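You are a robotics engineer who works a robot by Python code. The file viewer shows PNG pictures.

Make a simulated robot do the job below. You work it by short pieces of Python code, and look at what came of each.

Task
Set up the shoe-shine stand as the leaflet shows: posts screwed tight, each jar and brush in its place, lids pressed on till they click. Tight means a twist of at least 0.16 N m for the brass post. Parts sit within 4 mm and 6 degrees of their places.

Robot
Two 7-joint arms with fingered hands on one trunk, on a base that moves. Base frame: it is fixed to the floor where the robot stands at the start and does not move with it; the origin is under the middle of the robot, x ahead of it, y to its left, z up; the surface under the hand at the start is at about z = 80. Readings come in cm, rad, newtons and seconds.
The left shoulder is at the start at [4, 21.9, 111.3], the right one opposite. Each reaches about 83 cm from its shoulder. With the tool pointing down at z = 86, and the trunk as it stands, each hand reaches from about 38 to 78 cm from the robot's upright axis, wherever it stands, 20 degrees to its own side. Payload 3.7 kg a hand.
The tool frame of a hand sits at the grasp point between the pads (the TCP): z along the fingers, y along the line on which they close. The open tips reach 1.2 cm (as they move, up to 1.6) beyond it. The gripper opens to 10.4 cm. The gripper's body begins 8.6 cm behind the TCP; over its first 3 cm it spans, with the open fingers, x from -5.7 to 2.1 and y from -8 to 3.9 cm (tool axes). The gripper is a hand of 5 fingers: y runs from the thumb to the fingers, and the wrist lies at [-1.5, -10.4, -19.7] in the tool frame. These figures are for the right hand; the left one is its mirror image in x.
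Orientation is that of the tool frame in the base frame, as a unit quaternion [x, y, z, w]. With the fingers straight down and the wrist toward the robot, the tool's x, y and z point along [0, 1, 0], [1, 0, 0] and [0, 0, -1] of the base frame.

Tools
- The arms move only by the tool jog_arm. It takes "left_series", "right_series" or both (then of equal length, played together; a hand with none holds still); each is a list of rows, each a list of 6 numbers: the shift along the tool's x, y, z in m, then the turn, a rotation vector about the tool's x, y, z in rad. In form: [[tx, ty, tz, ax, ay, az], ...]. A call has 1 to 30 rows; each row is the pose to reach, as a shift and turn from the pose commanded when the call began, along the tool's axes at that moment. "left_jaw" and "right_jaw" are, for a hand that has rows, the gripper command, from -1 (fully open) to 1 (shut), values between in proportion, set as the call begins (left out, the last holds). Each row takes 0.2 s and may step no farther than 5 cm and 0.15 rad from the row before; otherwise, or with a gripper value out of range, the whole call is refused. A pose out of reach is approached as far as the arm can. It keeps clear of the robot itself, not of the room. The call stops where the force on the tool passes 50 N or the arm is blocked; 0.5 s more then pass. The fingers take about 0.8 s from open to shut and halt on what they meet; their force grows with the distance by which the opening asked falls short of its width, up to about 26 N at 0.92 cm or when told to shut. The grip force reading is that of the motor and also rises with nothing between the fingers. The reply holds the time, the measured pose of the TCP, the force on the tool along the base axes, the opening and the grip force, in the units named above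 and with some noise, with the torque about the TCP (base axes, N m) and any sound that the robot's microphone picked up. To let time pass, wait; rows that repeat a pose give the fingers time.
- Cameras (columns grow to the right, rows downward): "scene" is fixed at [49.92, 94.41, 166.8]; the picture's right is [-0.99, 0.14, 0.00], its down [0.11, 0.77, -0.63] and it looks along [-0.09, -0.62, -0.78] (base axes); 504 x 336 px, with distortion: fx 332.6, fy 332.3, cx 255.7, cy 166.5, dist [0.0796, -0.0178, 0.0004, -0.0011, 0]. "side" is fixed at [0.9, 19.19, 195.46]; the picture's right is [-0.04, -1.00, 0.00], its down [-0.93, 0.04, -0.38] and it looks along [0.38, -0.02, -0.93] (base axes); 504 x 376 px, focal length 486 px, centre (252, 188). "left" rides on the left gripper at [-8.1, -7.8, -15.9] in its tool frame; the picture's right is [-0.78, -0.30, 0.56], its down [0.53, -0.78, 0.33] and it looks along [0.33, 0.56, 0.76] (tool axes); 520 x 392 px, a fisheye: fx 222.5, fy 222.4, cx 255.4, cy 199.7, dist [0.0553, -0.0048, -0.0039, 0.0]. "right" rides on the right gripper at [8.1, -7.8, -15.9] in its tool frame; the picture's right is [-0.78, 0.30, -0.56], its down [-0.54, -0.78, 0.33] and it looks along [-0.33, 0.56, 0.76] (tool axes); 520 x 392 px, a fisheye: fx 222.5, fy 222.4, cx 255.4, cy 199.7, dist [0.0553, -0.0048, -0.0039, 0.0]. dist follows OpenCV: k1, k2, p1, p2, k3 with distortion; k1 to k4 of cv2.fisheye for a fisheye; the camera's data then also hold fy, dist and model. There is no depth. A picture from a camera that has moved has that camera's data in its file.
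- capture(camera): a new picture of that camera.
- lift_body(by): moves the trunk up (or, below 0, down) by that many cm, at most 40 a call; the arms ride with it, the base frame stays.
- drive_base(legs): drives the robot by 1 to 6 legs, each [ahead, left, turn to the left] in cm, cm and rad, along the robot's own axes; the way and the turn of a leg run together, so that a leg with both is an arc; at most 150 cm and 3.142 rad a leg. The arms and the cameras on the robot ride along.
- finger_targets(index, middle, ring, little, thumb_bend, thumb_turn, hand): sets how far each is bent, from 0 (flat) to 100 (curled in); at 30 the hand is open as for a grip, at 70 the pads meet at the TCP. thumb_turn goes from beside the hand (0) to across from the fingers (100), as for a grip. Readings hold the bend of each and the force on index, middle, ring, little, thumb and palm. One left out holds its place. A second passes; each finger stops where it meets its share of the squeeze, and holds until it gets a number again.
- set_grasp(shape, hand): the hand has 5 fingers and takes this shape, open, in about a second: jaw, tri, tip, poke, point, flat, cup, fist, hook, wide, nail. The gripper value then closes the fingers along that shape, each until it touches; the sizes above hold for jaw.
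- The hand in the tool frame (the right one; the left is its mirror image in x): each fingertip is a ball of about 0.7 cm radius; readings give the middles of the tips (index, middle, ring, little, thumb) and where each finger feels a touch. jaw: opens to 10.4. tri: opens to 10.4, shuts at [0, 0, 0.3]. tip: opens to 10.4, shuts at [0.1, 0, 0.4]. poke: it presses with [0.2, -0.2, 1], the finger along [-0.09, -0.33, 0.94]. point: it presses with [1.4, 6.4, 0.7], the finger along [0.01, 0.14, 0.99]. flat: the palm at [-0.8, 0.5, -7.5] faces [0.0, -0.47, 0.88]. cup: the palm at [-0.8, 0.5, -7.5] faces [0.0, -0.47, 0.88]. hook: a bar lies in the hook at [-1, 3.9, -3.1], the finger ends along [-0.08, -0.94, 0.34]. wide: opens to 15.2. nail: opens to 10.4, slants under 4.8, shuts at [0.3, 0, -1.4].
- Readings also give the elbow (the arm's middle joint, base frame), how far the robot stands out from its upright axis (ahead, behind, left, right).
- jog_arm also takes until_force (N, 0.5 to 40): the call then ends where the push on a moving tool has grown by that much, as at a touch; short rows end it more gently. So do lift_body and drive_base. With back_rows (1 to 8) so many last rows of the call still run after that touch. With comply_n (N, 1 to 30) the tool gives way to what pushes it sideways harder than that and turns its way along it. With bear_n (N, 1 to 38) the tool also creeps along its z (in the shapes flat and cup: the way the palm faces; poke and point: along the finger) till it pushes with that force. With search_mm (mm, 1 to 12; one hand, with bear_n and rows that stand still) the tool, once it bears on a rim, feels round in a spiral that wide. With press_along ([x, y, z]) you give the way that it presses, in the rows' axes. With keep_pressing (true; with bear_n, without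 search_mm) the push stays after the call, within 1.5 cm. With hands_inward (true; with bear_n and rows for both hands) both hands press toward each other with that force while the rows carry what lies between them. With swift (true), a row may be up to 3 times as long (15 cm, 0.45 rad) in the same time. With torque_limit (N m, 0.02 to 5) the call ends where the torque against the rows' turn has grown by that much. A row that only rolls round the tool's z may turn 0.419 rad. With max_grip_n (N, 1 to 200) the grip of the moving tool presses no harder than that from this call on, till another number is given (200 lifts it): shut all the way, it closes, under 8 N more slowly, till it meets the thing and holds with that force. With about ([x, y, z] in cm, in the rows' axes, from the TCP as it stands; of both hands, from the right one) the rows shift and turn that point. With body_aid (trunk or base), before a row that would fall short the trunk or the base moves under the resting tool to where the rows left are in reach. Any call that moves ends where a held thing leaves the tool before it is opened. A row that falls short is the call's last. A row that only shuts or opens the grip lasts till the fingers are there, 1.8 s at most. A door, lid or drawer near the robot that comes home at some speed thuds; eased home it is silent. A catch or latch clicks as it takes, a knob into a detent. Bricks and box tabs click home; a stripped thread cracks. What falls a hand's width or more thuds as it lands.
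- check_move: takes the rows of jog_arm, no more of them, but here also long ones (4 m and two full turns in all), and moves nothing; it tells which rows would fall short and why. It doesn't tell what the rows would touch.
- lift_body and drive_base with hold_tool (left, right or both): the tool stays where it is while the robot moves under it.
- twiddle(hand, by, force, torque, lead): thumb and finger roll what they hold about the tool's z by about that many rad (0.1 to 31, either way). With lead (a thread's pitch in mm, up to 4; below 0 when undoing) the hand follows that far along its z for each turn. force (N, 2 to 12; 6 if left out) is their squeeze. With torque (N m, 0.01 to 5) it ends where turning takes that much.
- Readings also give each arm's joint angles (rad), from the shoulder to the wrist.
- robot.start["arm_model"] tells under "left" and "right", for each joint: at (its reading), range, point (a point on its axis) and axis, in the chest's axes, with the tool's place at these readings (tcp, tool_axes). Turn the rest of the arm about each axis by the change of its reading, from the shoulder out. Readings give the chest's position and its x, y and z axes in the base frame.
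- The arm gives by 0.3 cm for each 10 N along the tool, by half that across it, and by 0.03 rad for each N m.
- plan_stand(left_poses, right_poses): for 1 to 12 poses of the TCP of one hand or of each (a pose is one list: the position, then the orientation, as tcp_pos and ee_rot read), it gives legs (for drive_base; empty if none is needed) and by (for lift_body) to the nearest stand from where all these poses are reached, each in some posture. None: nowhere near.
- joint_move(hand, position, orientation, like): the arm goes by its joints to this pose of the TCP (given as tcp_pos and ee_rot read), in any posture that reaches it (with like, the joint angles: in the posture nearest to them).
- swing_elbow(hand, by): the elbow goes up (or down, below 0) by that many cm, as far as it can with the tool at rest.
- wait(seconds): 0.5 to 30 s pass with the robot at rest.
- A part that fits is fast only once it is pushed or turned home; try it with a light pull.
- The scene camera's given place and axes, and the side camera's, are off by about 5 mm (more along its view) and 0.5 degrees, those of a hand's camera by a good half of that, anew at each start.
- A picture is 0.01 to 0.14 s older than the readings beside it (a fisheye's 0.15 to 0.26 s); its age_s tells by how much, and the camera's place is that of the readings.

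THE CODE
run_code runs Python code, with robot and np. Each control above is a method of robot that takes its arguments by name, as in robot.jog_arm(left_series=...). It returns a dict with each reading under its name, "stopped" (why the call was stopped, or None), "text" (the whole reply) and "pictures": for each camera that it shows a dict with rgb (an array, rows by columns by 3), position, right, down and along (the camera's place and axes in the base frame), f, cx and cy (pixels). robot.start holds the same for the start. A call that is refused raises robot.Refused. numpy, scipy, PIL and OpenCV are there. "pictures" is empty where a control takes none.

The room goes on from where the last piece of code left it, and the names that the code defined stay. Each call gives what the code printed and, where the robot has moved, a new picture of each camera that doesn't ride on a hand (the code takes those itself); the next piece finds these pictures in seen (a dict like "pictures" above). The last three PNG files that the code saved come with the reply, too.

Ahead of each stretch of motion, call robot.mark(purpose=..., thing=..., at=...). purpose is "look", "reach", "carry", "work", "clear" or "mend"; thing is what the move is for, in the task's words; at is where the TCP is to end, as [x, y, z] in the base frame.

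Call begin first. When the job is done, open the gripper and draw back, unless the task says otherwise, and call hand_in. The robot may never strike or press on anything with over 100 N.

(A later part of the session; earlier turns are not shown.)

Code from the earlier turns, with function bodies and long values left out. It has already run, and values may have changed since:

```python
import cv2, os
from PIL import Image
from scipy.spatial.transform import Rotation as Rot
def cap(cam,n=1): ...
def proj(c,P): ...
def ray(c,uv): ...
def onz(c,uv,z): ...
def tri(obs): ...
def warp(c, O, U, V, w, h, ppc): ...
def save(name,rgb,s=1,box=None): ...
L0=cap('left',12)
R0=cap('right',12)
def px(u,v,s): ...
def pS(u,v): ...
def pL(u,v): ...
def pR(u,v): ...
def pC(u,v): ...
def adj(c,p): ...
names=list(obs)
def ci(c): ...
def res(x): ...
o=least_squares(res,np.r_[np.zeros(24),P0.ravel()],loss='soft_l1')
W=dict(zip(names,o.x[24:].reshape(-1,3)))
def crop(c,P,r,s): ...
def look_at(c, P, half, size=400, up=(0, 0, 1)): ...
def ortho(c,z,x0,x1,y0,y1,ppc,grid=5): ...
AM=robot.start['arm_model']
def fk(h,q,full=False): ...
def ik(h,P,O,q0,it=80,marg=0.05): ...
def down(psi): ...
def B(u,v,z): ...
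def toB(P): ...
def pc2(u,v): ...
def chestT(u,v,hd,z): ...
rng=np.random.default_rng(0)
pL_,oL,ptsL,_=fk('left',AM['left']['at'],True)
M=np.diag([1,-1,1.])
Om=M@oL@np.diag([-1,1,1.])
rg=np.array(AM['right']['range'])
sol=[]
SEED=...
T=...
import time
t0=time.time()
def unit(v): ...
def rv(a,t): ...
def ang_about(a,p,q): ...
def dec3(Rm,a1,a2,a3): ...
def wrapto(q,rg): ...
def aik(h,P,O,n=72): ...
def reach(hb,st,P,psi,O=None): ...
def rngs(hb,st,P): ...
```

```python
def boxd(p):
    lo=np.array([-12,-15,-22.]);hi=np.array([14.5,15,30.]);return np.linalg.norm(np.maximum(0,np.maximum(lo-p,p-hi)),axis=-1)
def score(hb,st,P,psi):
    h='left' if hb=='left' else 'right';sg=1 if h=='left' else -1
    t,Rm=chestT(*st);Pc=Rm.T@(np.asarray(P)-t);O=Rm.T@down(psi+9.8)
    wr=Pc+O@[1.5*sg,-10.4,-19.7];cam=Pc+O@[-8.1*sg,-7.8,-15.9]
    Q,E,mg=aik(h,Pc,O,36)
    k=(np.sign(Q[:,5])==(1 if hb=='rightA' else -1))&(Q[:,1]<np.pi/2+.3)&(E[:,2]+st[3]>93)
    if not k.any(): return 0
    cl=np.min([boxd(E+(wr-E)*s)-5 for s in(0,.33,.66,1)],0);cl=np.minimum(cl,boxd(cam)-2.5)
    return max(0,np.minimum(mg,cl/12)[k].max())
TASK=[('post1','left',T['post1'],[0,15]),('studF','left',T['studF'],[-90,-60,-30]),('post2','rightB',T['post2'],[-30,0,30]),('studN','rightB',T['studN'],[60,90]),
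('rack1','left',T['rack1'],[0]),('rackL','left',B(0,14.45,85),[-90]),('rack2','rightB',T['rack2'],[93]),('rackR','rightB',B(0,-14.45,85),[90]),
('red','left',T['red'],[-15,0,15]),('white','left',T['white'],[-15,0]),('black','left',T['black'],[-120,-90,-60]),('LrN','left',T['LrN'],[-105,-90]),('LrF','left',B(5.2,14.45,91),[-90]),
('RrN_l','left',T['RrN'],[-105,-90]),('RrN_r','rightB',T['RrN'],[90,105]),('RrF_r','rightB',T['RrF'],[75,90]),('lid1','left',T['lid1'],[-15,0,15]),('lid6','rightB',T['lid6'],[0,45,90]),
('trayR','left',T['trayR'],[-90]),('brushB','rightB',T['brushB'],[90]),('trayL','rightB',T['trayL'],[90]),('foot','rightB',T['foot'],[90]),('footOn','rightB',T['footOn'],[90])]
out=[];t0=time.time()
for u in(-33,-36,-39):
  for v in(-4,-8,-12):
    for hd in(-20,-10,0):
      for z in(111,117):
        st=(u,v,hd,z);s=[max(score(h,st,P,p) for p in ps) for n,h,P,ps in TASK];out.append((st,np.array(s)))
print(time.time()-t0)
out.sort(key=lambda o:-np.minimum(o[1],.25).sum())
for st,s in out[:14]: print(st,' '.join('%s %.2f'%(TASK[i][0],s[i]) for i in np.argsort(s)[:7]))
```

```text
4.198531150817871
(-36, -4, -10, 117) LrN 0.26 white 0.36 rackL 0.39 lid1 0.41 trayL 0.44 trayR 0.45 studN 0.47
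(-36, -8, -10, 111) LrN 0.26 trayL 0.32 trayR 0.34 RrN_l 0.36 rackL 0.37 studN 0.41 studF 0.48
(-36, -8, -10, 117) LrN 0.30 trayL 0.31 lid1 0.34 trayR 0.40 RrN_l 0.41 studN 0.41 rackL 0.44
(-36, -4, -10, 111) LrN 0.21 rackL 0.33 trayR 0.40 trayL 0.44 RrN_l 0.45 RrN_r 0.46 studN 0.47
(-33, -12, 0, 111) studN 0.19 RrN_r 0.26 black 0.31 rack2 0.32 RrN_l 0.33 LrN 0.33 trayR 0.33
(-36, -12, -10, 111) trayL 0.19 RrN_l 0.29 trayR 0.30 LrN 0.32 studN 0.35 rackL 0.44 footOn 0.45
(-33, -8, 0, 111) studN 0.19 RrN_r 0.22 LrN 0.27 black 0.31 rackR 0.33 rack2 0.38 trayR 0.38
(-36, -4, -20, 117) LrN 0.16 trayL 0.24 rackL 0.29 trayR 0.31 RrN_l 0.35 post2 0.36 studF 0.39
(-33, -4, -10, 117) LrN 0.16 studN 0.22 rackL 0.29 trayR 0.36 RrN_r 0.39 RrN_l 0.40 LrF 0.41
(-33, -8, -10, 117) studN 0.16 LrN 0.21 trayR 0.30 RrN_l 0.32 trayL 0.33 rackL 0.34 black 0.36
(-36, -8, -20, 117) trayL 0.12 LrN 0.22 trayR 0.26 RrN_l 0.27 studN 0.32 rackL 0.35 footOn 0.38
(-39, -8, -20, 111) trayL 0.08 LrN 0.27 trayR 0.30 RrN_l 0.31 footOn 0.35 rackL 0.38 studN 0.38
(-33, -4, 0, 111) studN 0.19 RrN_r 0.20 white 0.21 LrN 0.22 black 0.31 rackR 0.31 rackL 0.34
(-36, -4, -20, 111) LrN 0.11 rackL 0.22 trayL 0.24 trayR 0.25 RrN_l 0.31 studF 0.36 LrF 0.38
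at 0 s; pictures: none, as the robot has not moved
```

```python
st=(-36,-7,-9.8,111.3);t,Rm=chestT(*st);print(t)
q0=np.array(AM['right']['at'])
def pathinfo(h,qa,qb,t):
    ss=np.linspace(0,1,21);F=[fk(h,qa+(qb-qa)*s,True) for s in ss];P=np.array([f[0] for f in F])
    a,b=P[0],P[-1];d=unit(b-a);s=np.clip((P-a)@d,0,np.linalg.norm(b-a));dev=np.linalg.norm(P-a-s[:,None]*d,axis=1)
    return dev.max(),P[:,2].min()-min(a[2],b[2]),P+t
for tgt,psi in[(B(12,-62,100),-10),(B(8,-58,102),0),(B(16,-62,96),0)]:
    Q,E,mg=aik('right',tgt-t,down(psi+9.8),36)
    k=(Q[:,5]<0)&(Q[:,1]<1.9)&(mg>.1)
    print(tgt)
    for q,e,m in zip(Q[k],E[k],mg[k]):
        dv,sk,P=pathinfo('right',q0,q,t);print(q,e+t,'%.2f dev %.1f sink %.1f'%(m,dv,sk),P[10])
```

```text
37 dev 81.0 sink 0.0 [  1.75 -18.52 169.86]
[ 2.27  0.09  2.33  1.36 -1.84 -0.84 -1.32] [ 28.56  -4.55 130.53] 0.24 dev 82.4 sink 0.0 [ -0.35 -21.69 168.92]
[ 2.34  0.17  2.46  1.36 -2.01 -0.74 -1.26] [ 26.96  -6.78 131.87] 0.11 dev 83.7 sink 0.0 [ -2.07 -25.06 167.82]
[ 2.19  1.12 -2.2   1.36  1.72 -0.93  0.19] [ 16.67 -28.15 119.21] 0.36 dev 29.4 sink 0.0 [ 56.13  21.55 131.08]
[ 1.97  1.17 -1.86  1.36  1.58 -1.05  0.2 ] [ 16.94 -28.7  116.22] 0.71 dev 31.0 sink 0.0 [ 56.34  20.47 133.9 ]
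[ 1.7   1.18 -1.47  1.36  1.45 -1.16  0.2 ] [ 17.47 -28.81 113.21] 0.85 dev 32.5 sink 0.0 [ 56.52  19.08 136.59]
[ 1.44  1.15 -1.09  1.36  1.32 -1.27  0.17] [ 18.27 -28.45 110.28] 0.74 dev 34.1 sink 0.0 [ 56.64  17.39 139.12]
[ 1.25  1.08 -0.78  1.36  1.2  -1.38  0.14] [ 19.3  -27.64 107.51] 0.63 dev 35.7 sink 0.0 [ 56.53  15.73 141.58]
[ 1.12  1.   -0.53  1.36  1.07 -1.48  0.09] [ 20.54 -26.42 105.  ] 0.52 dev 37.4 sink 0.0 [ 56.06  14.35 144.05]
[ 1.04  0.91 -0.33  1.36  0.94 -1.58  0.03] [ 21.94 -24.8  102.81] 0.43 dev 39.3 sink 0.0 [ 55.19  13.23 146.59]
[ 1.01  0.8  -0.16  1.36  0.81 -1.67 -0.04] [ 23.47 -22.85 101.02] 0.34 dev 41.4 sink 0.0 [ 53.92  12.29 149.17]
[ 0.99  0.7  -0.01  1.36  0.66 -1.74 -0.13] [ 25.07 -20.62  99.68] 0.26 dev 43.6 sink 0.0 [ 52.26  11.43 151.78]
[ 1.    0.59  0.12  1.36  0.51 -1.81 -0.22] [ 26.71 -18.18  98.83] 0.20 dev 45.8 sink 0.0 [ 50.22  10.58 154.38]
[ 1.02  0.49  0.25  1.36  0.35 -1.85 -0.33] [ 28.32 -15.6   98.49] 0.15 dev 48.1 sink 0.0 [ 47.8    9.68 156.91]
[ 1.06  0.39  0.37  1.36  0.18 -1.88 -0.45] [ 29.86 -12.96  98.67] 0.12 dev 50.5 sink 0.0 [ 45.04   8.71 159.34]
[ 1.1   0.29  0.5   1.36  0.01 -1.89 -0.56] [ 31.28 -10.35  99.38] 0.11 dev 53.0 sink 0.0 [ 41.97   7.64 161.61]
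[ 1.16  0.2   0.62  1.36 -0.16 -1.89 -0.68] [ 32.55  -7.84 100.58] 0.12 dev 55.5 sink 0.0 [ 38.64   6.46 163.7 ]
[ 1.23  0.12  0.75  1.36 -0.32 -1.86 -0.8 ] [ 33.62  -5.51 102.25] 0.15 dev 58.0 sink 0.0 [ 35.12   5.13 165.58]
[ 1.31  0.05  0.88  1.36 -0.48 -1.82 -0.91] [ 34.45  -3.42 104.32] 0.19 dev 60.6 sink 0.0 [ 31.48   3.64 167.22]
[ 1.39 -0.01  1.02  1.36 -0.64 -1.75 -1.01] [ 35.03  -1.65 106.75] 0.25 dev 63.3 sink 0.0 [ 27.76   1.94 168.62]
[ 1.49 -0.06  1.16  1.36 -0.78 -1.68 -1.09] [ 35.34  -0.25 109.45] 0.33 dev 65.9 sink 0.0 [ 24.03   0.03 169.76]
[ 1.59 -0.09  1.31  1.36 -0.92 -1.6  -1.17] [ 35.36   0.75 112.34] 0.31 dev 68.5 sink 0.0 [ 20.33  -2.11 170.63]
[ 1.69 -0.11  1.46  1.36 -1.05 -1.5  -1.23] [ 35.1    1.31 115.33] 0.29 dev 71.0 sink 0.0 [ 16.72  -4.46 171.2 ]
[ 1.8  -0.12  1.61  1.36 -1.18 -1.4  -1.28] [ 34.56   1.41 118.34] 0.29 dev 73.4 sink 0.0 [ 13.25  -7.01 171.47]
[ 51.74 -20.89 102.  ]
[-0.98  1.87  1.16  1.56  1.67 -1.08  0.11] [ 13.36 -30.01 116.84] 0.17 dev 23.8 sink 0.0 [ 57.22 -19.67 124.14]
[ 1.98 -0.19  1.75  1.56 -1.33 -1.45 -1.56] [ 32.65   3.71 123.61] 0.21 dev 75.6 sink 0.0 [  3.22  -9.24 169.03]
[ 2.1  -0.16  1.9   1.56 -1.44 -1.32 -1.59] [ 31.25   2.83 126.69] 0.24 dev 77.6 sink 0.0 [ -0.03 -11.85 168.42]
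[ 2.21 -0.11  2.04  1.56 -1.56 -1.2  -1.59] [ 29.64   1.47 129.47] 0.29 dev 79.5 sink 0.0 [ -2.97 -14.52 167.58]
[ 2.31 -0.05  2.18  1.56 -1.68 -1.07 -1.59] [ 27.86  -0.33 131.86] 0.35 dev 81.2 sink 0.0 [ -5.59 -17.24 166.56]
[ 2.4   0.02  2.31  1.56 -1.82 -0.94 -1.56] [ 25.95  -2.52 133.8 ] 0.25 dev 82.7 sink 0.0 [ -7.85 -20.03 165.42]
[ 2.48  0.11  2.43  1.56 -1.97 -0.82 -1.51] [ 23.99  -5.03 135.23] 0.13 dev 84.0 sink 0.0 [ -9.76 -22.96 164.18]
[ 2.45  1.2  -2.39  1.56  1.8  -0.96  0.09] [ 12.85 -29.34 120.22] 0.18 dev 29.1 sink 0.0 [ 52.72  21.5  131.96]
[ 2.16  1.27 -1.98  1.56  1.67 -1.08  0.11] [ 13.36 -30.01 116.84] 0.58 dev 30.6 sink 0.0 [ 52.88  20.53 134.87]
[ 1.76  1.29 -1.47  1.56  1.55 -1.21  0.12] [ 14.19 -30.16 113.45] 0.80 dev 31.9 sink 0.0 [ 53.14  18.99 137.61]
[ 1.38  1.25 -0.98  1.56  1.43 -1.34  0.11] [ 15.32 -29.79 110.17] 0.67 dev 33.4 sink 0.0 [ 53.56  16.71 140.08]
[ 1.14  1.16 -0.63  1.56  1.32 -1.46  0.08] [ 16.71 -28.91 107.09] 0.54 dev 34.9 sink 0.0 [ 53.68  14.68 142.39]
[ 1.01  1.06 -0.39  1.56  1.2  -1.59  0.04] [ 18.33 -27.55 104.31] 0.42 dev 36.8 sink 0.0 [ 53.32  13.25 144.75]
[ 0.95  0.95 -0.2   1.56  1.07 -1.7  -0.01] [ 20.11 -25.75 101.92] 0.31 dev 38.8 sink 0.0 [ 52.49  12.24 147.19]
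[ 0.93  0.83 -0.06  1.56  0.94 -1.81 -0.08] [ 22.01 -23.57  99.97] 0.20 dev 40.9 sink 0.0 [ 51.23  11.42 149.7 ]
[ 0.93  0.71  0.07  1.56  0.8  -1.91 -0.17] [ 23.98 -21.06  98.55] 0.10 dev 43.1 sink 0.0 [ 49.54  10.65 152.25]
[ 1.51 -0.13  1.15  1.56 -0.82 -1.9  -1.32] [ 35.28   2.1  110.27] 0.11 dev 65.9 sink 0.0 [ 18.43  -0.2  168.63]
[ 1.62 -0.17  1.3   1.56 -0.96 -1.8  -1.4 ] [ 35.11   3.26 113.56] 0.21 dev 68.5 sink 0.0 [ 14.4   -2.16 169.18]
[ 1.74 -0.2   1.45  1.56 -1.09 -1.69 -1.47] [ 34.61   3.92 116.94] 0.21 dev 71.1 sink 0.0 [ 10.49  -4.35 169.43]
[ 1.86 -0.2   1.6   1.56 -1.21 -1.57 -1.52] [ 33.78   4.07 120.33] 0.20 dev 73.4 sink 0.0 [  6.75  -6.72 169.37]
[ 60.3  -23.47  96.  ]
[ 1.79 -0.01  1.78  1.12 -1.23 -1.3  -1.36] [ 34.68  -1.95 117.81] 0.39 dev 75.4 sink 0.0 [ 18.38 -12.58 172.56]
[ 1.87  0.02  1.93  1.12 -1.37 -1.21 -1.39] [ 34.05  -2.67 120.15] 0.42 dev 77.4 sink 0.0 [ 15.59 -15.61 172.45]
[ 1.96  0.05  2.08  1.12 -1.51 -1.12 -1.4 ] [ 33.24  -3.74 122.29] 0.46 dev 79.2 sink 0.0 [ 13.03 -18.76 172.07]
[ 2.03  0.1   2.22  1.12 -1.65 -1.02 -1.4 ] [ 32.27  -5.13 124.16] 0.34 dev 80.8 sink 0.0 [ 10.76 -22.02 171.41]
[ 2.1   0.16  2.37  1.12 -1.81 -0.93 -1.38] [ 31.18  -6.79 125.72] 0.20 dev 82.2 sink 0.0 [  8.79 -25.41 170.5 ]
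[ 2.07  0.97 -2.31  1.12  2.08 -0.79 -0.21] [ 21.16 -25.53 119.33] 0.26 dev 28.8 sink 0.0 [ 58.99  22.74 127.98]
[ 1.94  1.02 -2.04  1.12  1.9  -0.87 -0.16] [ 20.94 -26.31 116.94] 0.52 dev 30.2 sink 0.0 [ 59.19  21.78 130.47]
[ 1.77  1.05 -1.75  1.12  1.74 -0.97 -0.13] [ 20.94 -26.73 114.45] 0.81 dev 31.7 sink 0.0 [ 59.37  20.71 132.97]
[ 1.59  1.05 -1.45  1.12  1.59 -1.06 -0.11] [ 21.16 -26.76 111.93] 0.95 dev 33.3 sink 0.0 [ 59.48  19.47 135.46]
[ 1.43  1.02 -1.15  1.12  1.44 -1.16 -0.12] [ 21.59 -26.41 109.47] 0.85 dev 34.9 sink 0.0 [ 59.5   18.12 137.93]
[ 1.29  0.98 -0.89  1.12  1.31 -1.25 -0.14] [ 22.22 -25.69 107.13] 0.75 dev 36.6 sink 0.0 [ 59.32  16.75 140.39]
[ 1.18  0.91 -0.65  1.12  1.17 -1.34 -0.17] [ 23.03 -24.62 104.99] 0.66 dev 38.3 sink 0.0 [ 58.88  15.46 142.89]
[ 1.11  0.84 -0.44  1.12  1.03 -1.43 -0.22] [ 24.   -23.23 103.12] 0.58 dev 40.1 sink 0.0 [ 58.13  14.28 145.44]
[ 1.06  0.75 -0.26  1.12  0.89 -1.51 -0.27] [ 25.09 -21.57 101.56] 0.50 dev 41.9 sink 0.0 [ 57.07  13.18 148.04]
[ 1.04  0.67 -0.1   1.12  0.75 -1.58 -0.34] [ 26.27 -19.68 100.37] 0.43 dev 44.0 sink 0.0 [ 55.67  12.11 150.67]
[ 1.04  0.58  0.05  1.12  0.6  -1.64 -0.41] [ 27.51 -17.63  99.59] 0.37 dev 46.2 sink 0.0 [ 53.95  11.01 153.3 ]
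[ 1.05  0.49  0.2   1.12  0.45 -1.69 -0.5 ] [ 28.77 -15.47  99.23] 0.32 dev 48.5 sink 0.0 [ 51.92   9.86 155.89]
[ 1.08  0.4   0.34  1.12  0.29 -1.72 -0.59] [ 30.01 -13.27  99.31] 0.29 dev 50.8 sink 0.0 [ 49.58   8.62 158.41]
[ 1.12  0.32  0.47  1.12  0.13 -1.74 -0.68] [ 31.19 -11.1   99.82] 0.27 dev 53.2 sink 0.0 [ 46.95   7.25 160.82]
[ 1.16  0.24  0.61  1.12 -0.04 -1.75 -0.78] [ 32.28  -9.02 100.76] 0.26 dev 55.6 sink 0.0 [ 44.09   5.75 163.08]
[ 1.22  0.17  0.75  1.12 -0.2  -1.73 -0.88] [ 33.24  -7.1  102.08] 0.27 dev 58.1 sink 0.0 [ 41.03   4.1  165.15]
[ 1.29  0.11  0.89  1.12 -0.36 -1.71 -0.97] [ 34.05  -5.4  103.76] 0.30 dev 60.7 sink 0.0 [ 37.82   2.27 167.01]
[ 1.36  0.06  1.03  1.12 -0.51 -1.67 -1.06] [ 34.68  -3.96 105.74] 0.34 dev 63.3 sink 0.0 [ 34.51   0.26 168.64]
[ 1.44  0.02  1.18  1.12 -0.66 -1.61 -1.14] [ 35.11  -2.83 107.95] 0.39 dev 65.8 sink 0.0 [ 31.16  -1.94 170.  ]
[ 1.52 -0.01  1.33  1.12 -0.81 -1.55 -1.21] [ 35.33  -2.05 110.34] 0.40 dev 68.3 sink 0.0 [ 27.82  -4.34 171.08]
[ 1.61 -0.02  1.48  1.12 -0.95 -1.47 -1.27] [ 35.33  -1.63 112.83] 0.38 dev 70.8 sink 0.0 [ 24.55  -6.92 171.88]
[ 1.7  -0.02  1.63  1.12 -1.09 -1.39 -1.32] [ 35.11  -1.6  115.35] 0.38 dev 73.1 sink 0.0 [ 21.39  -9.68 172.37]
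at 0 s; pictures: none, as the robot has not moved
```

```python
ST={}
def upd(r,show=True):
    for k,v in r.items():
        if k not in('pictures','text'): ST[k]=v
    if show: brief(r)
    return r
def brief(r,hands=('left','right')):
    if r.get('stopped'): print('STOPPED:',r['stopped'])
    known=set(robot.start.keys())
    for k,v in r.items():
        if k not in known: print(' +',k,v)
    for h in hands:
        if h+'_tcp_pos' in r:
            O=Rot.from_quat(r[h+'_ee_rot']).as_matrix()
            print(h,'tcp',np.array(r[h+'_tcp_pos']),'B',toB(np.array(r[h+'_tcp_pos'])),'psi %.1f'%(np.degrees(np.arctan2(O[1,1],O[0,1]))-9.8),'z',O[:,2],'F',r[h+'_contact_force'],'T',r[h+'_wrist_torque'],'gap',r[h+'_finger_gap'],'ff',r[h+'_finger forces'],'q',np.array(r[h+'_joint angles']))
upd(robot.start,False)
robot.mark(purpose='reach',thing='posts',at=[33.0,69.2,103.2])
r=robot.drive_base(legs=[[0,21.6,0]],hold_tool='right');upd(r);print(r['text'])
```

```text
left tcp [ 33.1   69.7  103.29] B [  5.06  34.44 103.29] psi -9.8 z [-0.  0. -1.] F [-0.4, 1.6, 0.4] T [0.01, -0.03, 0.04] gap 10.37 ff [0.1, 0.0, 0.1, 0.1, 0.0, 0.0] q [-0.44  1.25  1.15  2.06  1.46 -1.68  0.19]
right tcp [ 42.57   2.78 112.19] B [  3.   -33.11 112.19] psi -9.8 z [-0. -0. -1.] F [1.4, -1.3, -0.6] T [-0.01, 0.01, 0.01] gap 10.36 ff [0.1, 0.0, 0.1, 0.0, 0.1, 0.0] q [ 1.98  0.92 -1.29  2.06 -1.66  1.71 -2.03]
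clock: 5.1
left_tcp_pos: [33.1, 69.7, 103.29]
left_ee_rot: [0.707, 0.707, -0.001, -0.001]
left_contact_force: [-0.4, 1.6, 0.4]
left_wrist_torque: [0.01, -0.03, 0.04]
left_finger_gap: 10.37
left_grip_force: 0.0
left_shape: jaw
left_bend: [30.0, 30.0, 30.0, 30.0, 30.0, 97.0]
left_finger forces: [0.1, 0.0, 0.1, 0.1, 0.0, 0.0]
left_fingertips: [[-0.64, 5.79, 0.25], [1.1, 5.88, 0.35], [2.83, 6.02, 0.05], [4.25, 5.8, -1.87], [-0.09, -5.96, 0.21]]
left_joint angles: [-0.438, 1.246, 1.147, 2.058, 1.459, -1.677, 0.188]
left_elbow: [1.21, 74.69, 103.24]
right_tcp_pos: [42.57, 2.78, 112.19]
right_ee_rot: [0.707, 0.707, -0.001, 0.0]
right_contact_force: [1.4, -1.3, -0.6]
right_wrist_torque: [-0.01, 0.01, 0.01]
right_finger_gap: 10.36
right_grip_force: 0.2
right_shape: jaw
right_bend: [30.0, 30.0, 30.0, 30.0, 30.0, 97.0]
right_finger forces: [0.1, 0.0, 0.1, 0.0, 0.1, 0.0]
right_fingertips: [[0.55, 5.78, 0.33], [-1.08, 5.92, 0.4], [-2.85, 5.9, 0.03], [-4.33, 5.72, -1.93], [0.04, -5.82, 0.19]]
right_joint angles: [1.981, 0.923, -1.295, 2.061, -1.656, 1.714, -2.03]
right_elbow: [22.89, -23.92, 119.98]
trunk travel left (down, up): [-35.0, 12.1]
robot x, y, heading: [-0.0, 21.9, 0.001]
stands out: [50.1, 37.4, 58.7, 52.9]
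chest position: [0.04, 22.12, 111.37]
chest axes: [[1.0, 0.0014, -0.0004], [-0.0014, 1.0, -0.0006], [0.0004, 0.0006, 1.0]]
at 5 s; pictures: scene, side
```

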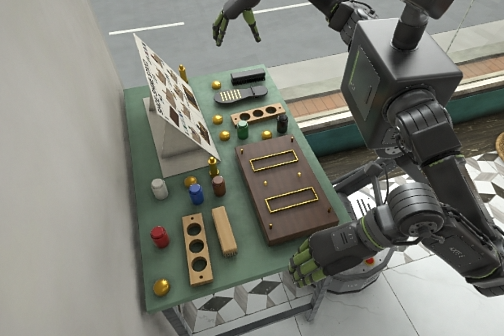

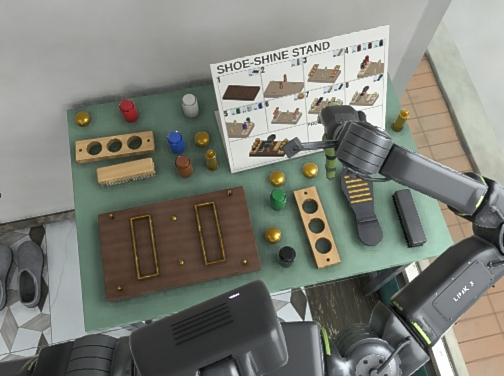

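```python
for i in range(5):
    r=robot.capture(camera='right');p=r['pictures']['right'];print(p['position'],p['along'],p['right'],r['taken'])
print(r['text'])
print(repr(p['position'][0]),repr(p['along'][0]))
S2=cap('side',12);C2=cap('scene',12);L2=cap('left',10);R2=cap('right',10)
def overlay(c,pts,s=2.5,box=None,col=(255,0,255),lab=None):
    im=Image.fromarray(np.clip(c['rgb'],0,255).astype(np.uint8))
    if box is None: box=(0,0,im.width,im.height)
    im=im.crop(box);im=np.asarray(im.resize((int(im.width*s),int(im.height*s)),Image.BICUBIC)).copy()
    for i,(u,v) in enumerate(proj(c,pts)):
        q=(int(round((u-box[0]+.5)*s-.5)),int(round((v-box[1]+.5)*s-.5)))
        if abs(q[0])<5000 and abs(q[1])<5000: cv2.drawMarker(im,q,col,cv2.MARKER_CROSS,7,1)
    return im
CAL=o.x[:24].reshape(4,6).copy()
pts=np.array([W[n] for n in names])
save('a.png',overlay(adj(L2,CAL[2]),pts));save('b.png',overlay(adj(R2,CAL[3]),pts));save('c.png',overlay(adj(S2,CAL[0]),pts,3))
```

```text
[ 34.65  10.85 128.12] [ 0.56 -0.33 -0.76] [ 0.3  -0.78  0.56] 
[ 34.65  10.85 128.12] [ 0.56 -0.33 -0.76] [ 0.3  -0.78  0.56] 
[ 34.65  10.85 128.12] [ 0.56 -0.33 -0.76] [ 0.3  -0.78  0.56] 
[ 34.65  10.85 128.12] [ 0.56 -0.33 -0.76] [ 0.3  -0.78  0.56] 
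[ 34.65  10.85 128.12] [ 0.56 -0.33 -0.76] [ 0.3  -0.78  0.56] 
taken
np.float64(34.65) np.float64(0.5564)
at 5 s; pictures: a.png, b.png, c.png
```

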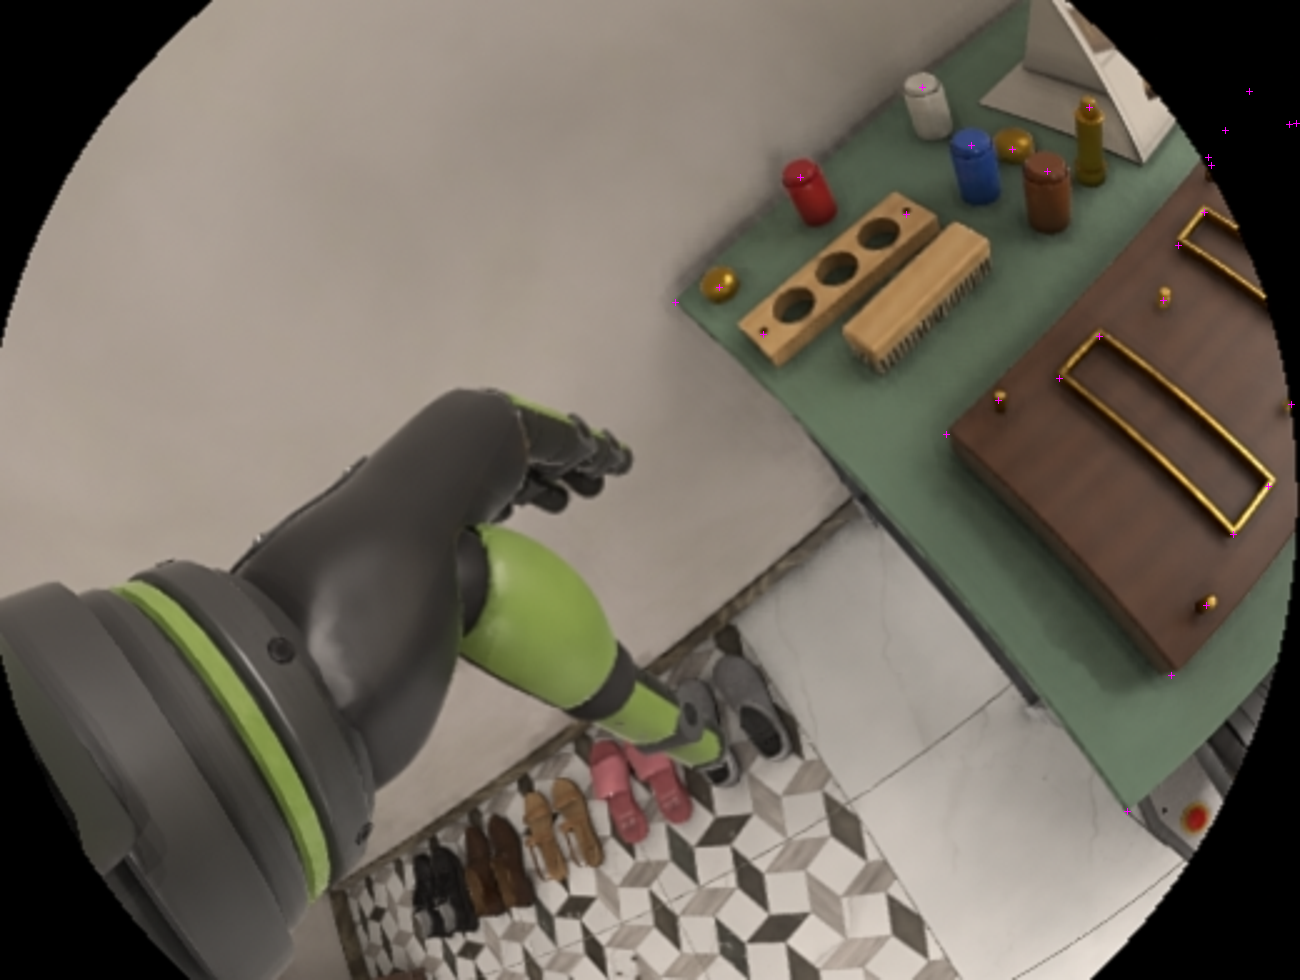

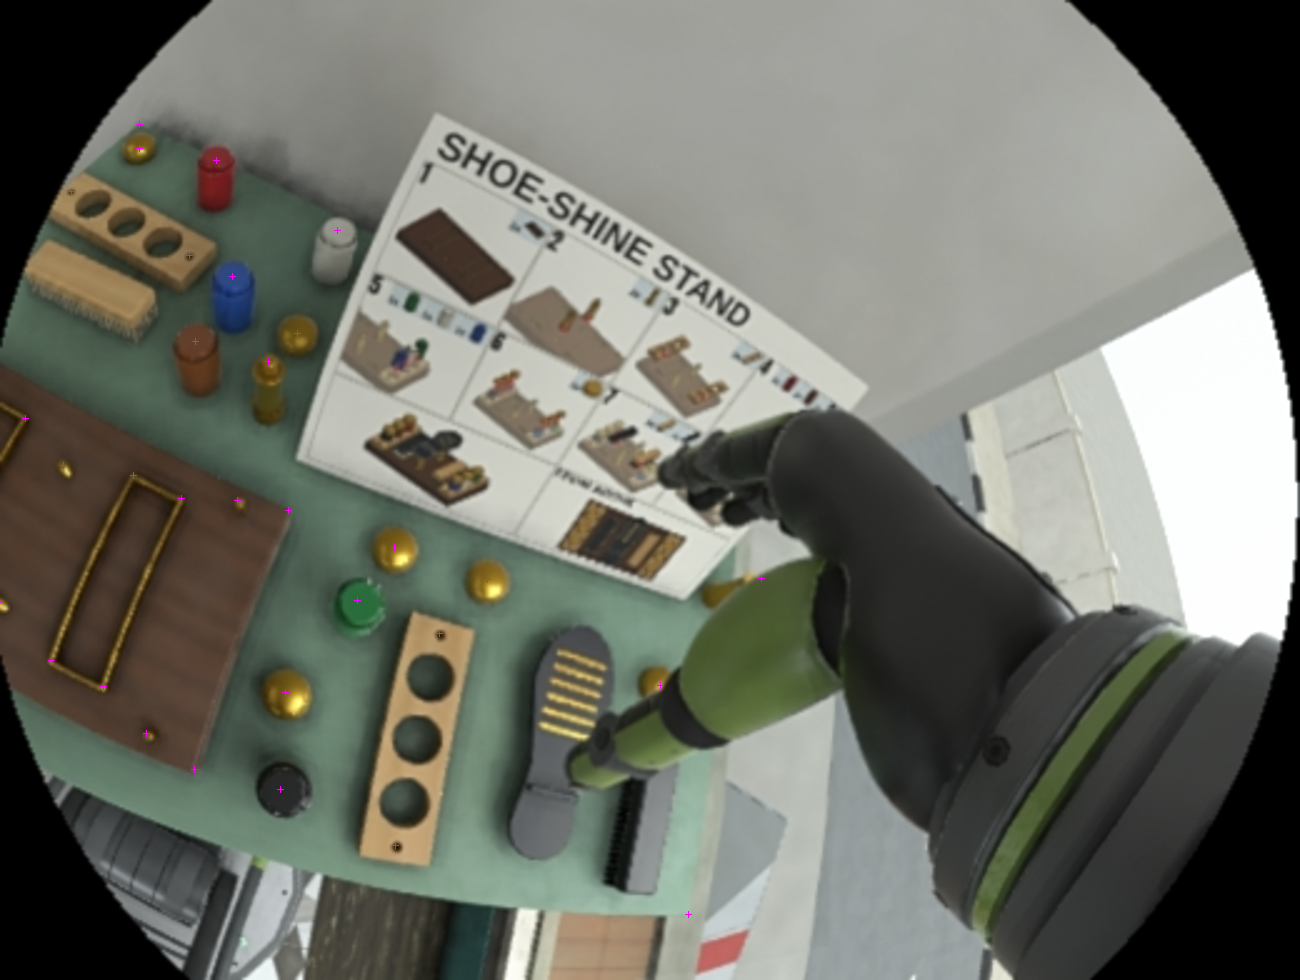

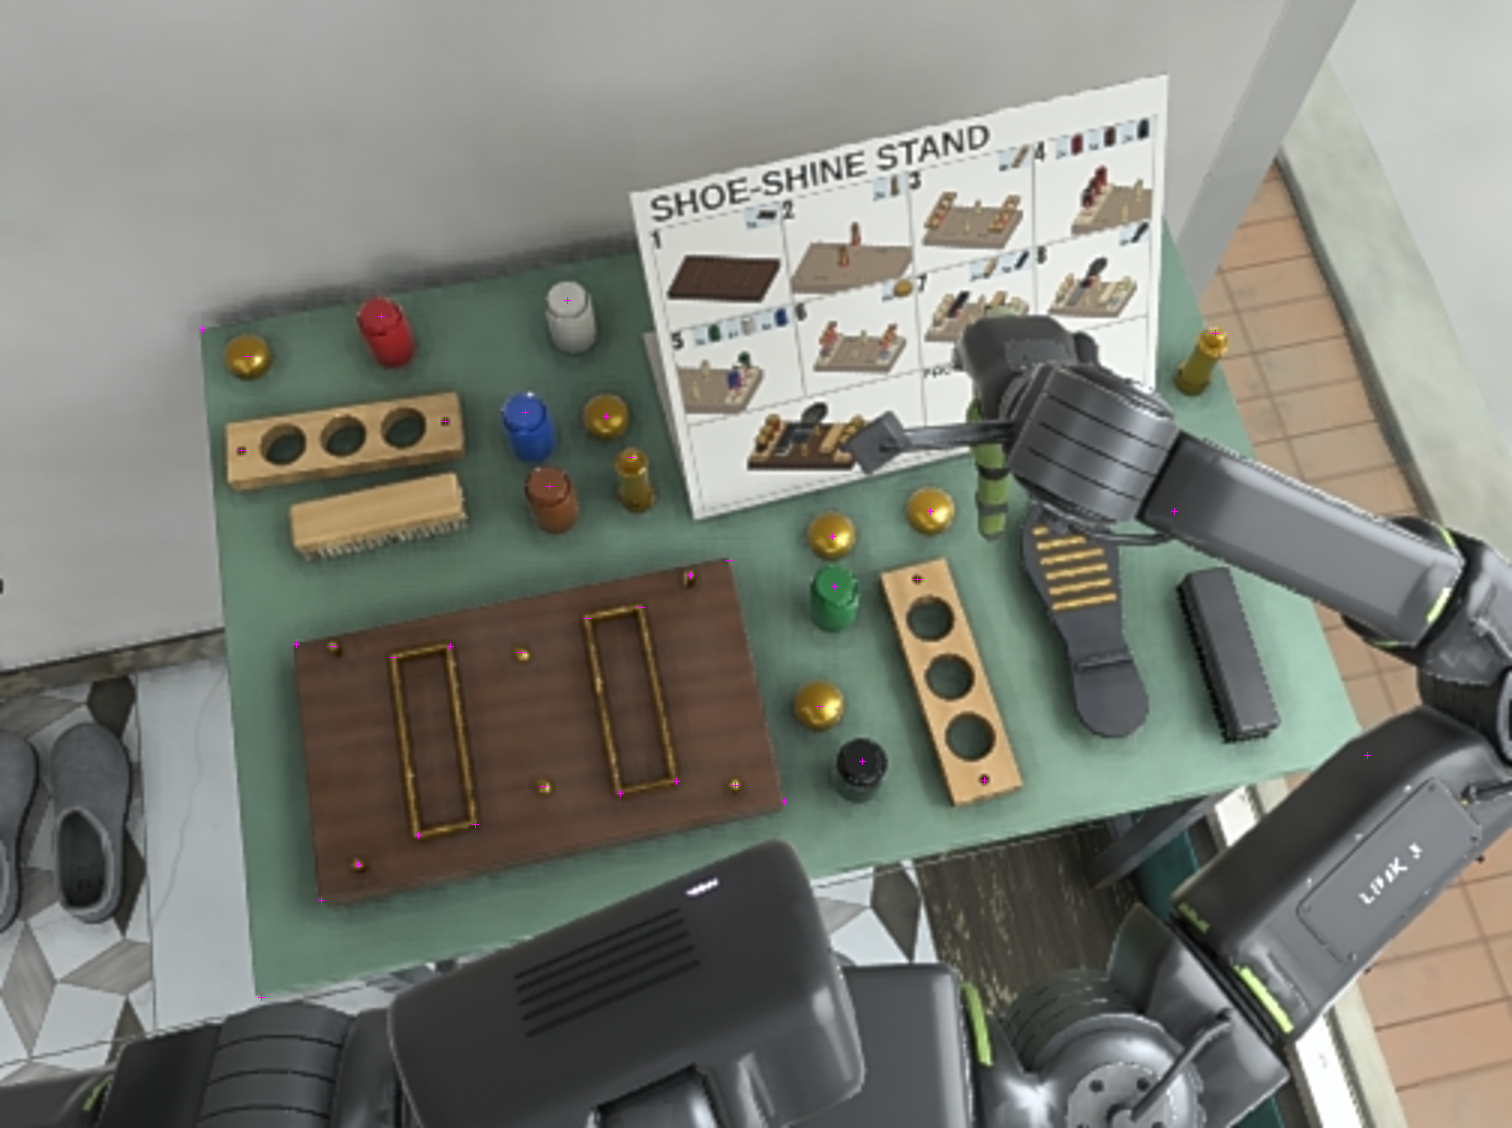

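```python
from scipy.spatial.transform import Slerp
from scipy.interpolate import CubicSpline, PchipInterpolator
def camT(c):
    A=np.stack([c['right'],c['down'],c['along']],1);U_,_,V_=np.linalg.svd(A);return np.asarray(c['position'],float),U_@V_
MS={'left':[],'right':[]}
def addmount(h,r,c):
    P=np.array(r[h+'_tcp_pos']);O=Rot.from_quat(r[h+'_ee_rot']).as_matrix();p,A=camT(c);MS[h].append((O.T@(p-P),O.T@A))
addmount('left',robot.start,L0);addmount('right',robot.start,R0);addmount('left',ST,L2);addmount('right',ST,R2)
def mount(h):
    nom=np.array([-8.1 if h=='left' else 8.1,-7.8,-15.9])
    t=(np.sum([m[0] for m in MS[h]],0)+6*nom)/(len(MS[h])+6)
    return t,Rot.from_matrix([m[1] for m in MS[h]]).mean().as_matrix()
def tcp_of(h,c):
    t,A=mount(h);p,Ac=camT(c);O=Ac@A.T;return p-O@t,O
def pose(h):
    return tcp_of(h,robot.capture(camera=h)['pictures'][h])
def D(psi): return down(psi+9.8)
def jawv(w): return float(np.clip(1-w/5.2,-1,1))
def dense(P0,O0,wps,blend=3.0):
    # polyline with rounded corners -> dense poses, cost
    Ps=[np.asarray(P0,float)]+[np.asarray(w[0],float) for w in wps];Os=[O0]+[w[1] for w in wps]
    seg=[max(np.linalg.norm(Ps[i+1]-Ps[i]),30*np.linalg.norm(Rot.from_matrix(Os[i+1]@Os[i].T).as_rotvec()),1e-3) for i in range(len(wps))]
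    s=np.r_[0,np.cumsum(seg)];ss=np.linspace(0,s[-1],600)
    P=np.stack([np.interp(ss,s,np.array(Ps)[:,k]) for k in range(3)],1);q=Slerp(s,Rot.from_matrix(Os))(np.clip(ss,0,s[-1])).as_quat()
    for i in range(1,len(q)):
        if q[i]@q[i-1]<0:q[i]*=-1
    X=np.c_[P,q];w=int(min(299,blend/s[-1]*600))
    if w>1 and len(wps)>1:
        Xp=np.vstack([2*X[0]-X[w:0:-1],X,2*X[-1]-X[-2:-w-2:-1]]);k=np.hanning(2*w+1);k/=k.sum()
        X=np.stack([np.convolve(Xp[:,j],k,'valid') for j in range(7)],1)
    return X,s[-1]
def tlaw(n):
    v=np.minimum(1,np.minimum((np.arange(n)+1)/2.5,(n-np.arange(n)-.3)/3.2));return np.cumsum(v)/v.sum(),v.max()/v.sum()
def mkrows(paths,step=3.6,blend=4.0,n=None):
    dn={}
    for h,w in paths.items():
        P0,O0=pose(h);dn[h]=(P0,O0)+dense(P0,O0,w,blend)
    Lm=max(d[3] for d in dn.values())
    if n is None:
        n=2
        while n<30 and tlaw(n)[1]*Lm>step:n+=1
    tt=tlaw(n)[0];out={}
    for h,(P0,O0,X,Ln) in dn.items():
        Y=np.stack([np.interp(tt,np.linspace(0,1,600),X[:,j]) for j in range(7)],1)
        out[h+'_series']=np.c_[(Y[:,:3]-P0)@O0/100,(Rot.from_matrix(O0.T)*Rot.from_quat(Y[:,3:])).as_rotvec()].tolist()
    return out
def chk(step=3.6,blend=4.0,**paths):
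    rows=mkrows(paths,step,blend);r=robot.check_move(**rows);print(len(list(rows.values())[0]),'rows:',r['text']);return r
def after(r,hands=('left','right'),show=True):
    upd(r,False)
    if show: brief(r,hands)
    for h in hands:
        if len(MS[h])<150: addmount(h,r,robot.capture(camera=h)['pictures'][h])
    return r
def go(left=None,right=None,step=3.6,blend=4.0,n=None,hold=0,check=True,**kw):
    paths={h:w for h,w in(('left',left),('right',right)) if w is not None}
    rows=mkrows(paths,step,blend,n)
    if check:
        t=robot.check_move(**rows)['text']
        if not t.startswith('every row is in reach'): print('NOT MOVED:',t);raise RuntimeError('reach')
    for k in rows: rows[k]+= [rows[k][-1]]*hold
    r=robot.jog_arm(**rows,**kw);return after(r,tuple(paths))
r=robot.check_move(left_series=[[0,0,0.01,0,0,0]]);print({k:v for k,v in r.items() if k!='pictures'})
p1=toB(W['post1']);p2=toB(W['post2'])
chk(left=[(B(14,8,102),D(-5)),(B(p1[0]-2,p1[1]+.5,95),D(5))],right=[(B(p2[0]-6,p2[1]+4,104),D(-25)),(B(p2[0]-2,p2[1]-.5,95),D(-30))])
```

```text
{'stopped': None, 'text': 'every row is in reach\nleft fingertips at the last pose, as now bent (base frame): [[38.8, 69.0, 102.1], [38.9, 70.7, 102.0], [39.0, 72.4, 102.4], [38.7, 73.9, 104.3], [27.1, 69.6, 102.2]]', 'every row is in reach': '', 'left fingertips at the last pose, as now bent (base frame)': [[38.8, 69.0, 102.1], [38.9, 70.7, 102.0], [39.0, 72.4, 102.4], [38.7, 73.9, 104.3], [27.1, 69.6, 102.2]]}
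16 rows: left hand would fall short: row 13, 14, 15, 16 (row 13: joint 1, 2 at its end (1 is at the shoulder); short by 1.8 cm and 0.017 rad; another posture of the arm reaches the last pose; with body_aid the robot looks for a place from which the rows are in reach)
left fingertips at the last pose, as now bent (base frame): [[58.5, 27.6, 94.8], [58.2, 29.3, 94.7], [57.9, 31.0, 95.1], [57.2, 32.4, 97.0], [47.1, 25.2, 94.9]]
right fingertips at the last pose, as now bent (base frame): [[68.0, -25.3, 94.8], [67.5, -26.9, 94.7], [67.0, -28.5, 95.1], [66.3, -29.8, 97.0], [56.8, -21.8, 94.9]]
at 5 s; pictures: scene, side
```

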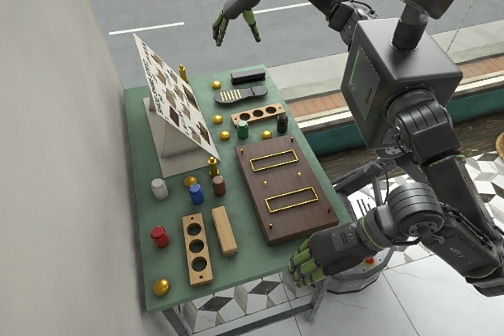

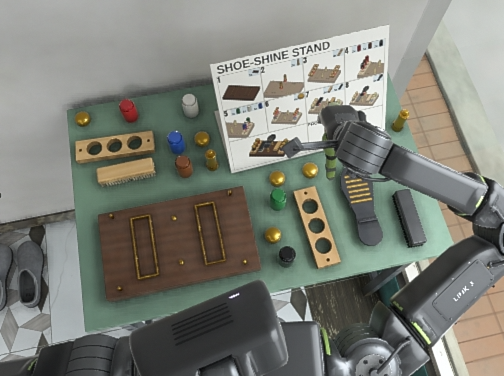

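```python
def chest():
    return np.array(ST['chest position']),np.array(ST['chest axes']).T
def sols(h,P,O,br=-1,n=36):
    t,Rm=chest();Q,E,mg=aik(h,Rm.T@(P-t),Rm.T@O,n);k=(np.sign(Q[:,5])==br)&(Q[:,1]<1.57)&(mg>.1)&(Q[:,1]>0.1)&(Q[:,2]<1.3)
    return Q[k],E[k]@Rm.T+t,mg[k]
qa=np.array(ST['left_joint angles']);t,_=chest()
tg=B(p1[0]-2,p1[1]+.5,96)
for q,e,m in zip(*sols('left',tg,D(5))):
    dv,sk,P=pathinfo('left',qa,q,t);print(q,e,'%.2f dev %.1f sink %.1f'%(m,dv,sk),P[5],P[10],P[15])
import io,contextlib
def chkq(step=3.6,blend=4.0,**paths):
    rows=mkrows(paths,step,blend);r=robot.check_move(**rows);return r['text'].split('\nleft fingertips')[0].split('\nright fingertips')[0]
for via in[[(B(20,25,100),D(-10))],[(B(16,28,95),D(-10)),(B(18,5,95),D(0))],[(B(20,28,95),D(10)),(B(19,5,95),D(10))],[(B(12,15,96),D(-30))],[(B(22,20,96),D(-10))]]:
    print(chkq(left=via+[(tg,D(5))]))
```

```text
[ 1.37  0.32 -1.18  1.73  0.74 -1.87  1.38] [ 34.15  52.01 106.  ] 0.14 dev 11.1 sink -6.4 [37.36 64.8  93.92] [44.7  51.73 89.67] [49.83 36.66 91.49]
[ 1.49  0.36 -1.34  1.73  0.87 -1.77  1.48] [ 34.27  53.11 109.64] 0.24 dev 9.6 sink -4.9 [38.09 63.46 94.47] [45.44 49.32 91.15] [49.69 34.33 92.84]
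[ 1.63  0.38 -1.51  1.73  0.99 -1.66  1.56] [ 34.1   53.63 113.41] 0.35 dev 8.3 sink -3.5 [38.84 62.07 94.97] [46.1  46.64 92.59] [49.34 31.69 94.07]
[ 1.77  0.37 -1.68  1.73  1.1  -1.54  1.63] [ 33.64  53.55 117.19] 0.47 dev 7.1 sink -2.2 [39.59 60.62 95.41] [46.6  43.69 94.01] [48.71 28.75 95.13]
[ 1.9   0.35 -1.84  1.73  1.2  -1.41  1.68] [ 32.91  52.87 120.86] 0.60 dev 6.2 sink -1.1 [40.31 59.1  95.81] [46.88 40.47 95.42] [47.73 25.56 95.98]
[ 2.03  0.3  -2.    1.73  1.3  -1.28  1.73] [ 31.93  51.62 124.32] 0.56 dev 8.2 sink -1.1 [40.99 57.52 96.17] [46.88 37.02 96.83] [46.33 22.21 96.59]
[ 2.14  0.24 -2.15  1.73  1.4  -1.15  1.76] [ 30.73  49.83 127.46] 0.41 dev 11.5 sink -1.6 [41.62 55.87 96.52] [46.53 33.4  98.27] [44.46 18.8  96.91]
[ 2.25  0.17 -2.29  1.73  1.5  -1.01  1.78] [ 29.35  47.56 130.18] 0.27 dev 15.5 sink -2.4 [42.17 54.17 96.87] [45.77 29.67 99.74] [42.11 15.45 96.92]
left hand would fall short: row 15, 16, 17, 18 (row 15: joint 1, 2 at its end (1 is at the shoulder); short by 2.0 cm and 0.017 rad; another posture of the arm reaches the last pose; with body_aid the robot looks for a place from which the rows are in reach)
every row is in reach
every row is in reach
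every row is in reach
every row is in reach
at 5 s; pictures: scene, side
```

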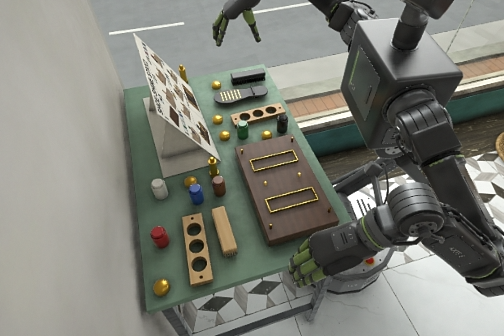

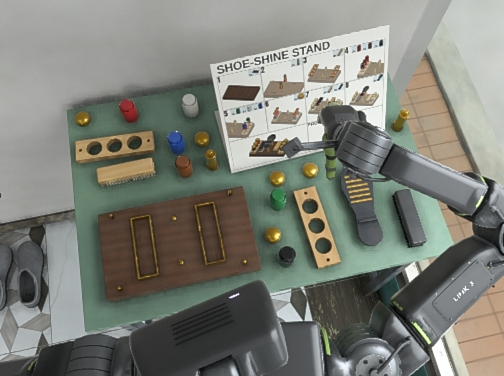

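```python
def quat(O): return Rot.from_matrix(O).as_quat().tolist()
robot.mark(purpose='reach',thing='brass post (left one)',at=tg.tolist())
r=robot.set_grasp(shape='tip',hand='left');upd(r,False);print(r['left_fingertips'],r['left_bend'])
r=robot.joint_move(hand='left',position=tg.tolist(),orientation=quat(D(5)),like=[1.9,0.35,-1.84,1.73,1.2,-1.41,1.68]);after(r)
print(pose('left')[0],tg)
L3=cap('left',8)
def hadj(c,h):
    # correction fixed in the camera's own frame
    p,A=camT(c);d=HC[h];A2=A@Rot.from_rotvec(d[3:]).as_matrix();c=dict(c);c['position']=p+A@d[:3];c['right'],c['down'],c['along']=A2.T;return c
HC={}
for h,c,k in(('left',L0,2),('right',R0,3)):
    A=camT(c)[1];HC[h]=np.r_[A.T@CAL[k][:3],A.T@CAL[k][3:]]
save('a.png',overlay(hadj(L3,'left'),pts,3))
```

```text
[[-0.11, 5.83, 0.33], [0.93, -0.37, -4.49], [2.48, -0.71, -5.26], [3.73, -0.95, -5.58], [-0.09, -5.96, 0.21]] [31.0, 92.0, 94.0, 93.0, 30.0, 97.0]
left tcp [52.74 26.73 96.08] B [ 17.1  -11.24  96.08] psi 4.7 z [-0.  0. -1.] F [0.3, 0.3, 0.0] T [0.05, -0.01, -0.01] gap 10.4 ff [0.0, 0.0, 0.1, 0.0, 0.0, 0.0] q [ 1.86  0.36 -1.78  1.74  1.17 -1.46  1.67]
right tcp [ 42.68   2.61 112.09] B [  3.08 -33.3  112.09] psi -9.8 z [ 0.  0. -1.] F [-0.5, 0.4, 0.4] T [-0.02, -0.02, -0.01] gap 10.36 ff [0.0, 0.1, 0.0, 0.0, 0.0, 0.0] q [ 1.98  0.93 -1.29  2.06 -1.66  1.71 -2.03]
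[52.82 26.74 96.01] [52.77 26.76 96.  ]
at 12 s; pictures: scene, side, a.png
```

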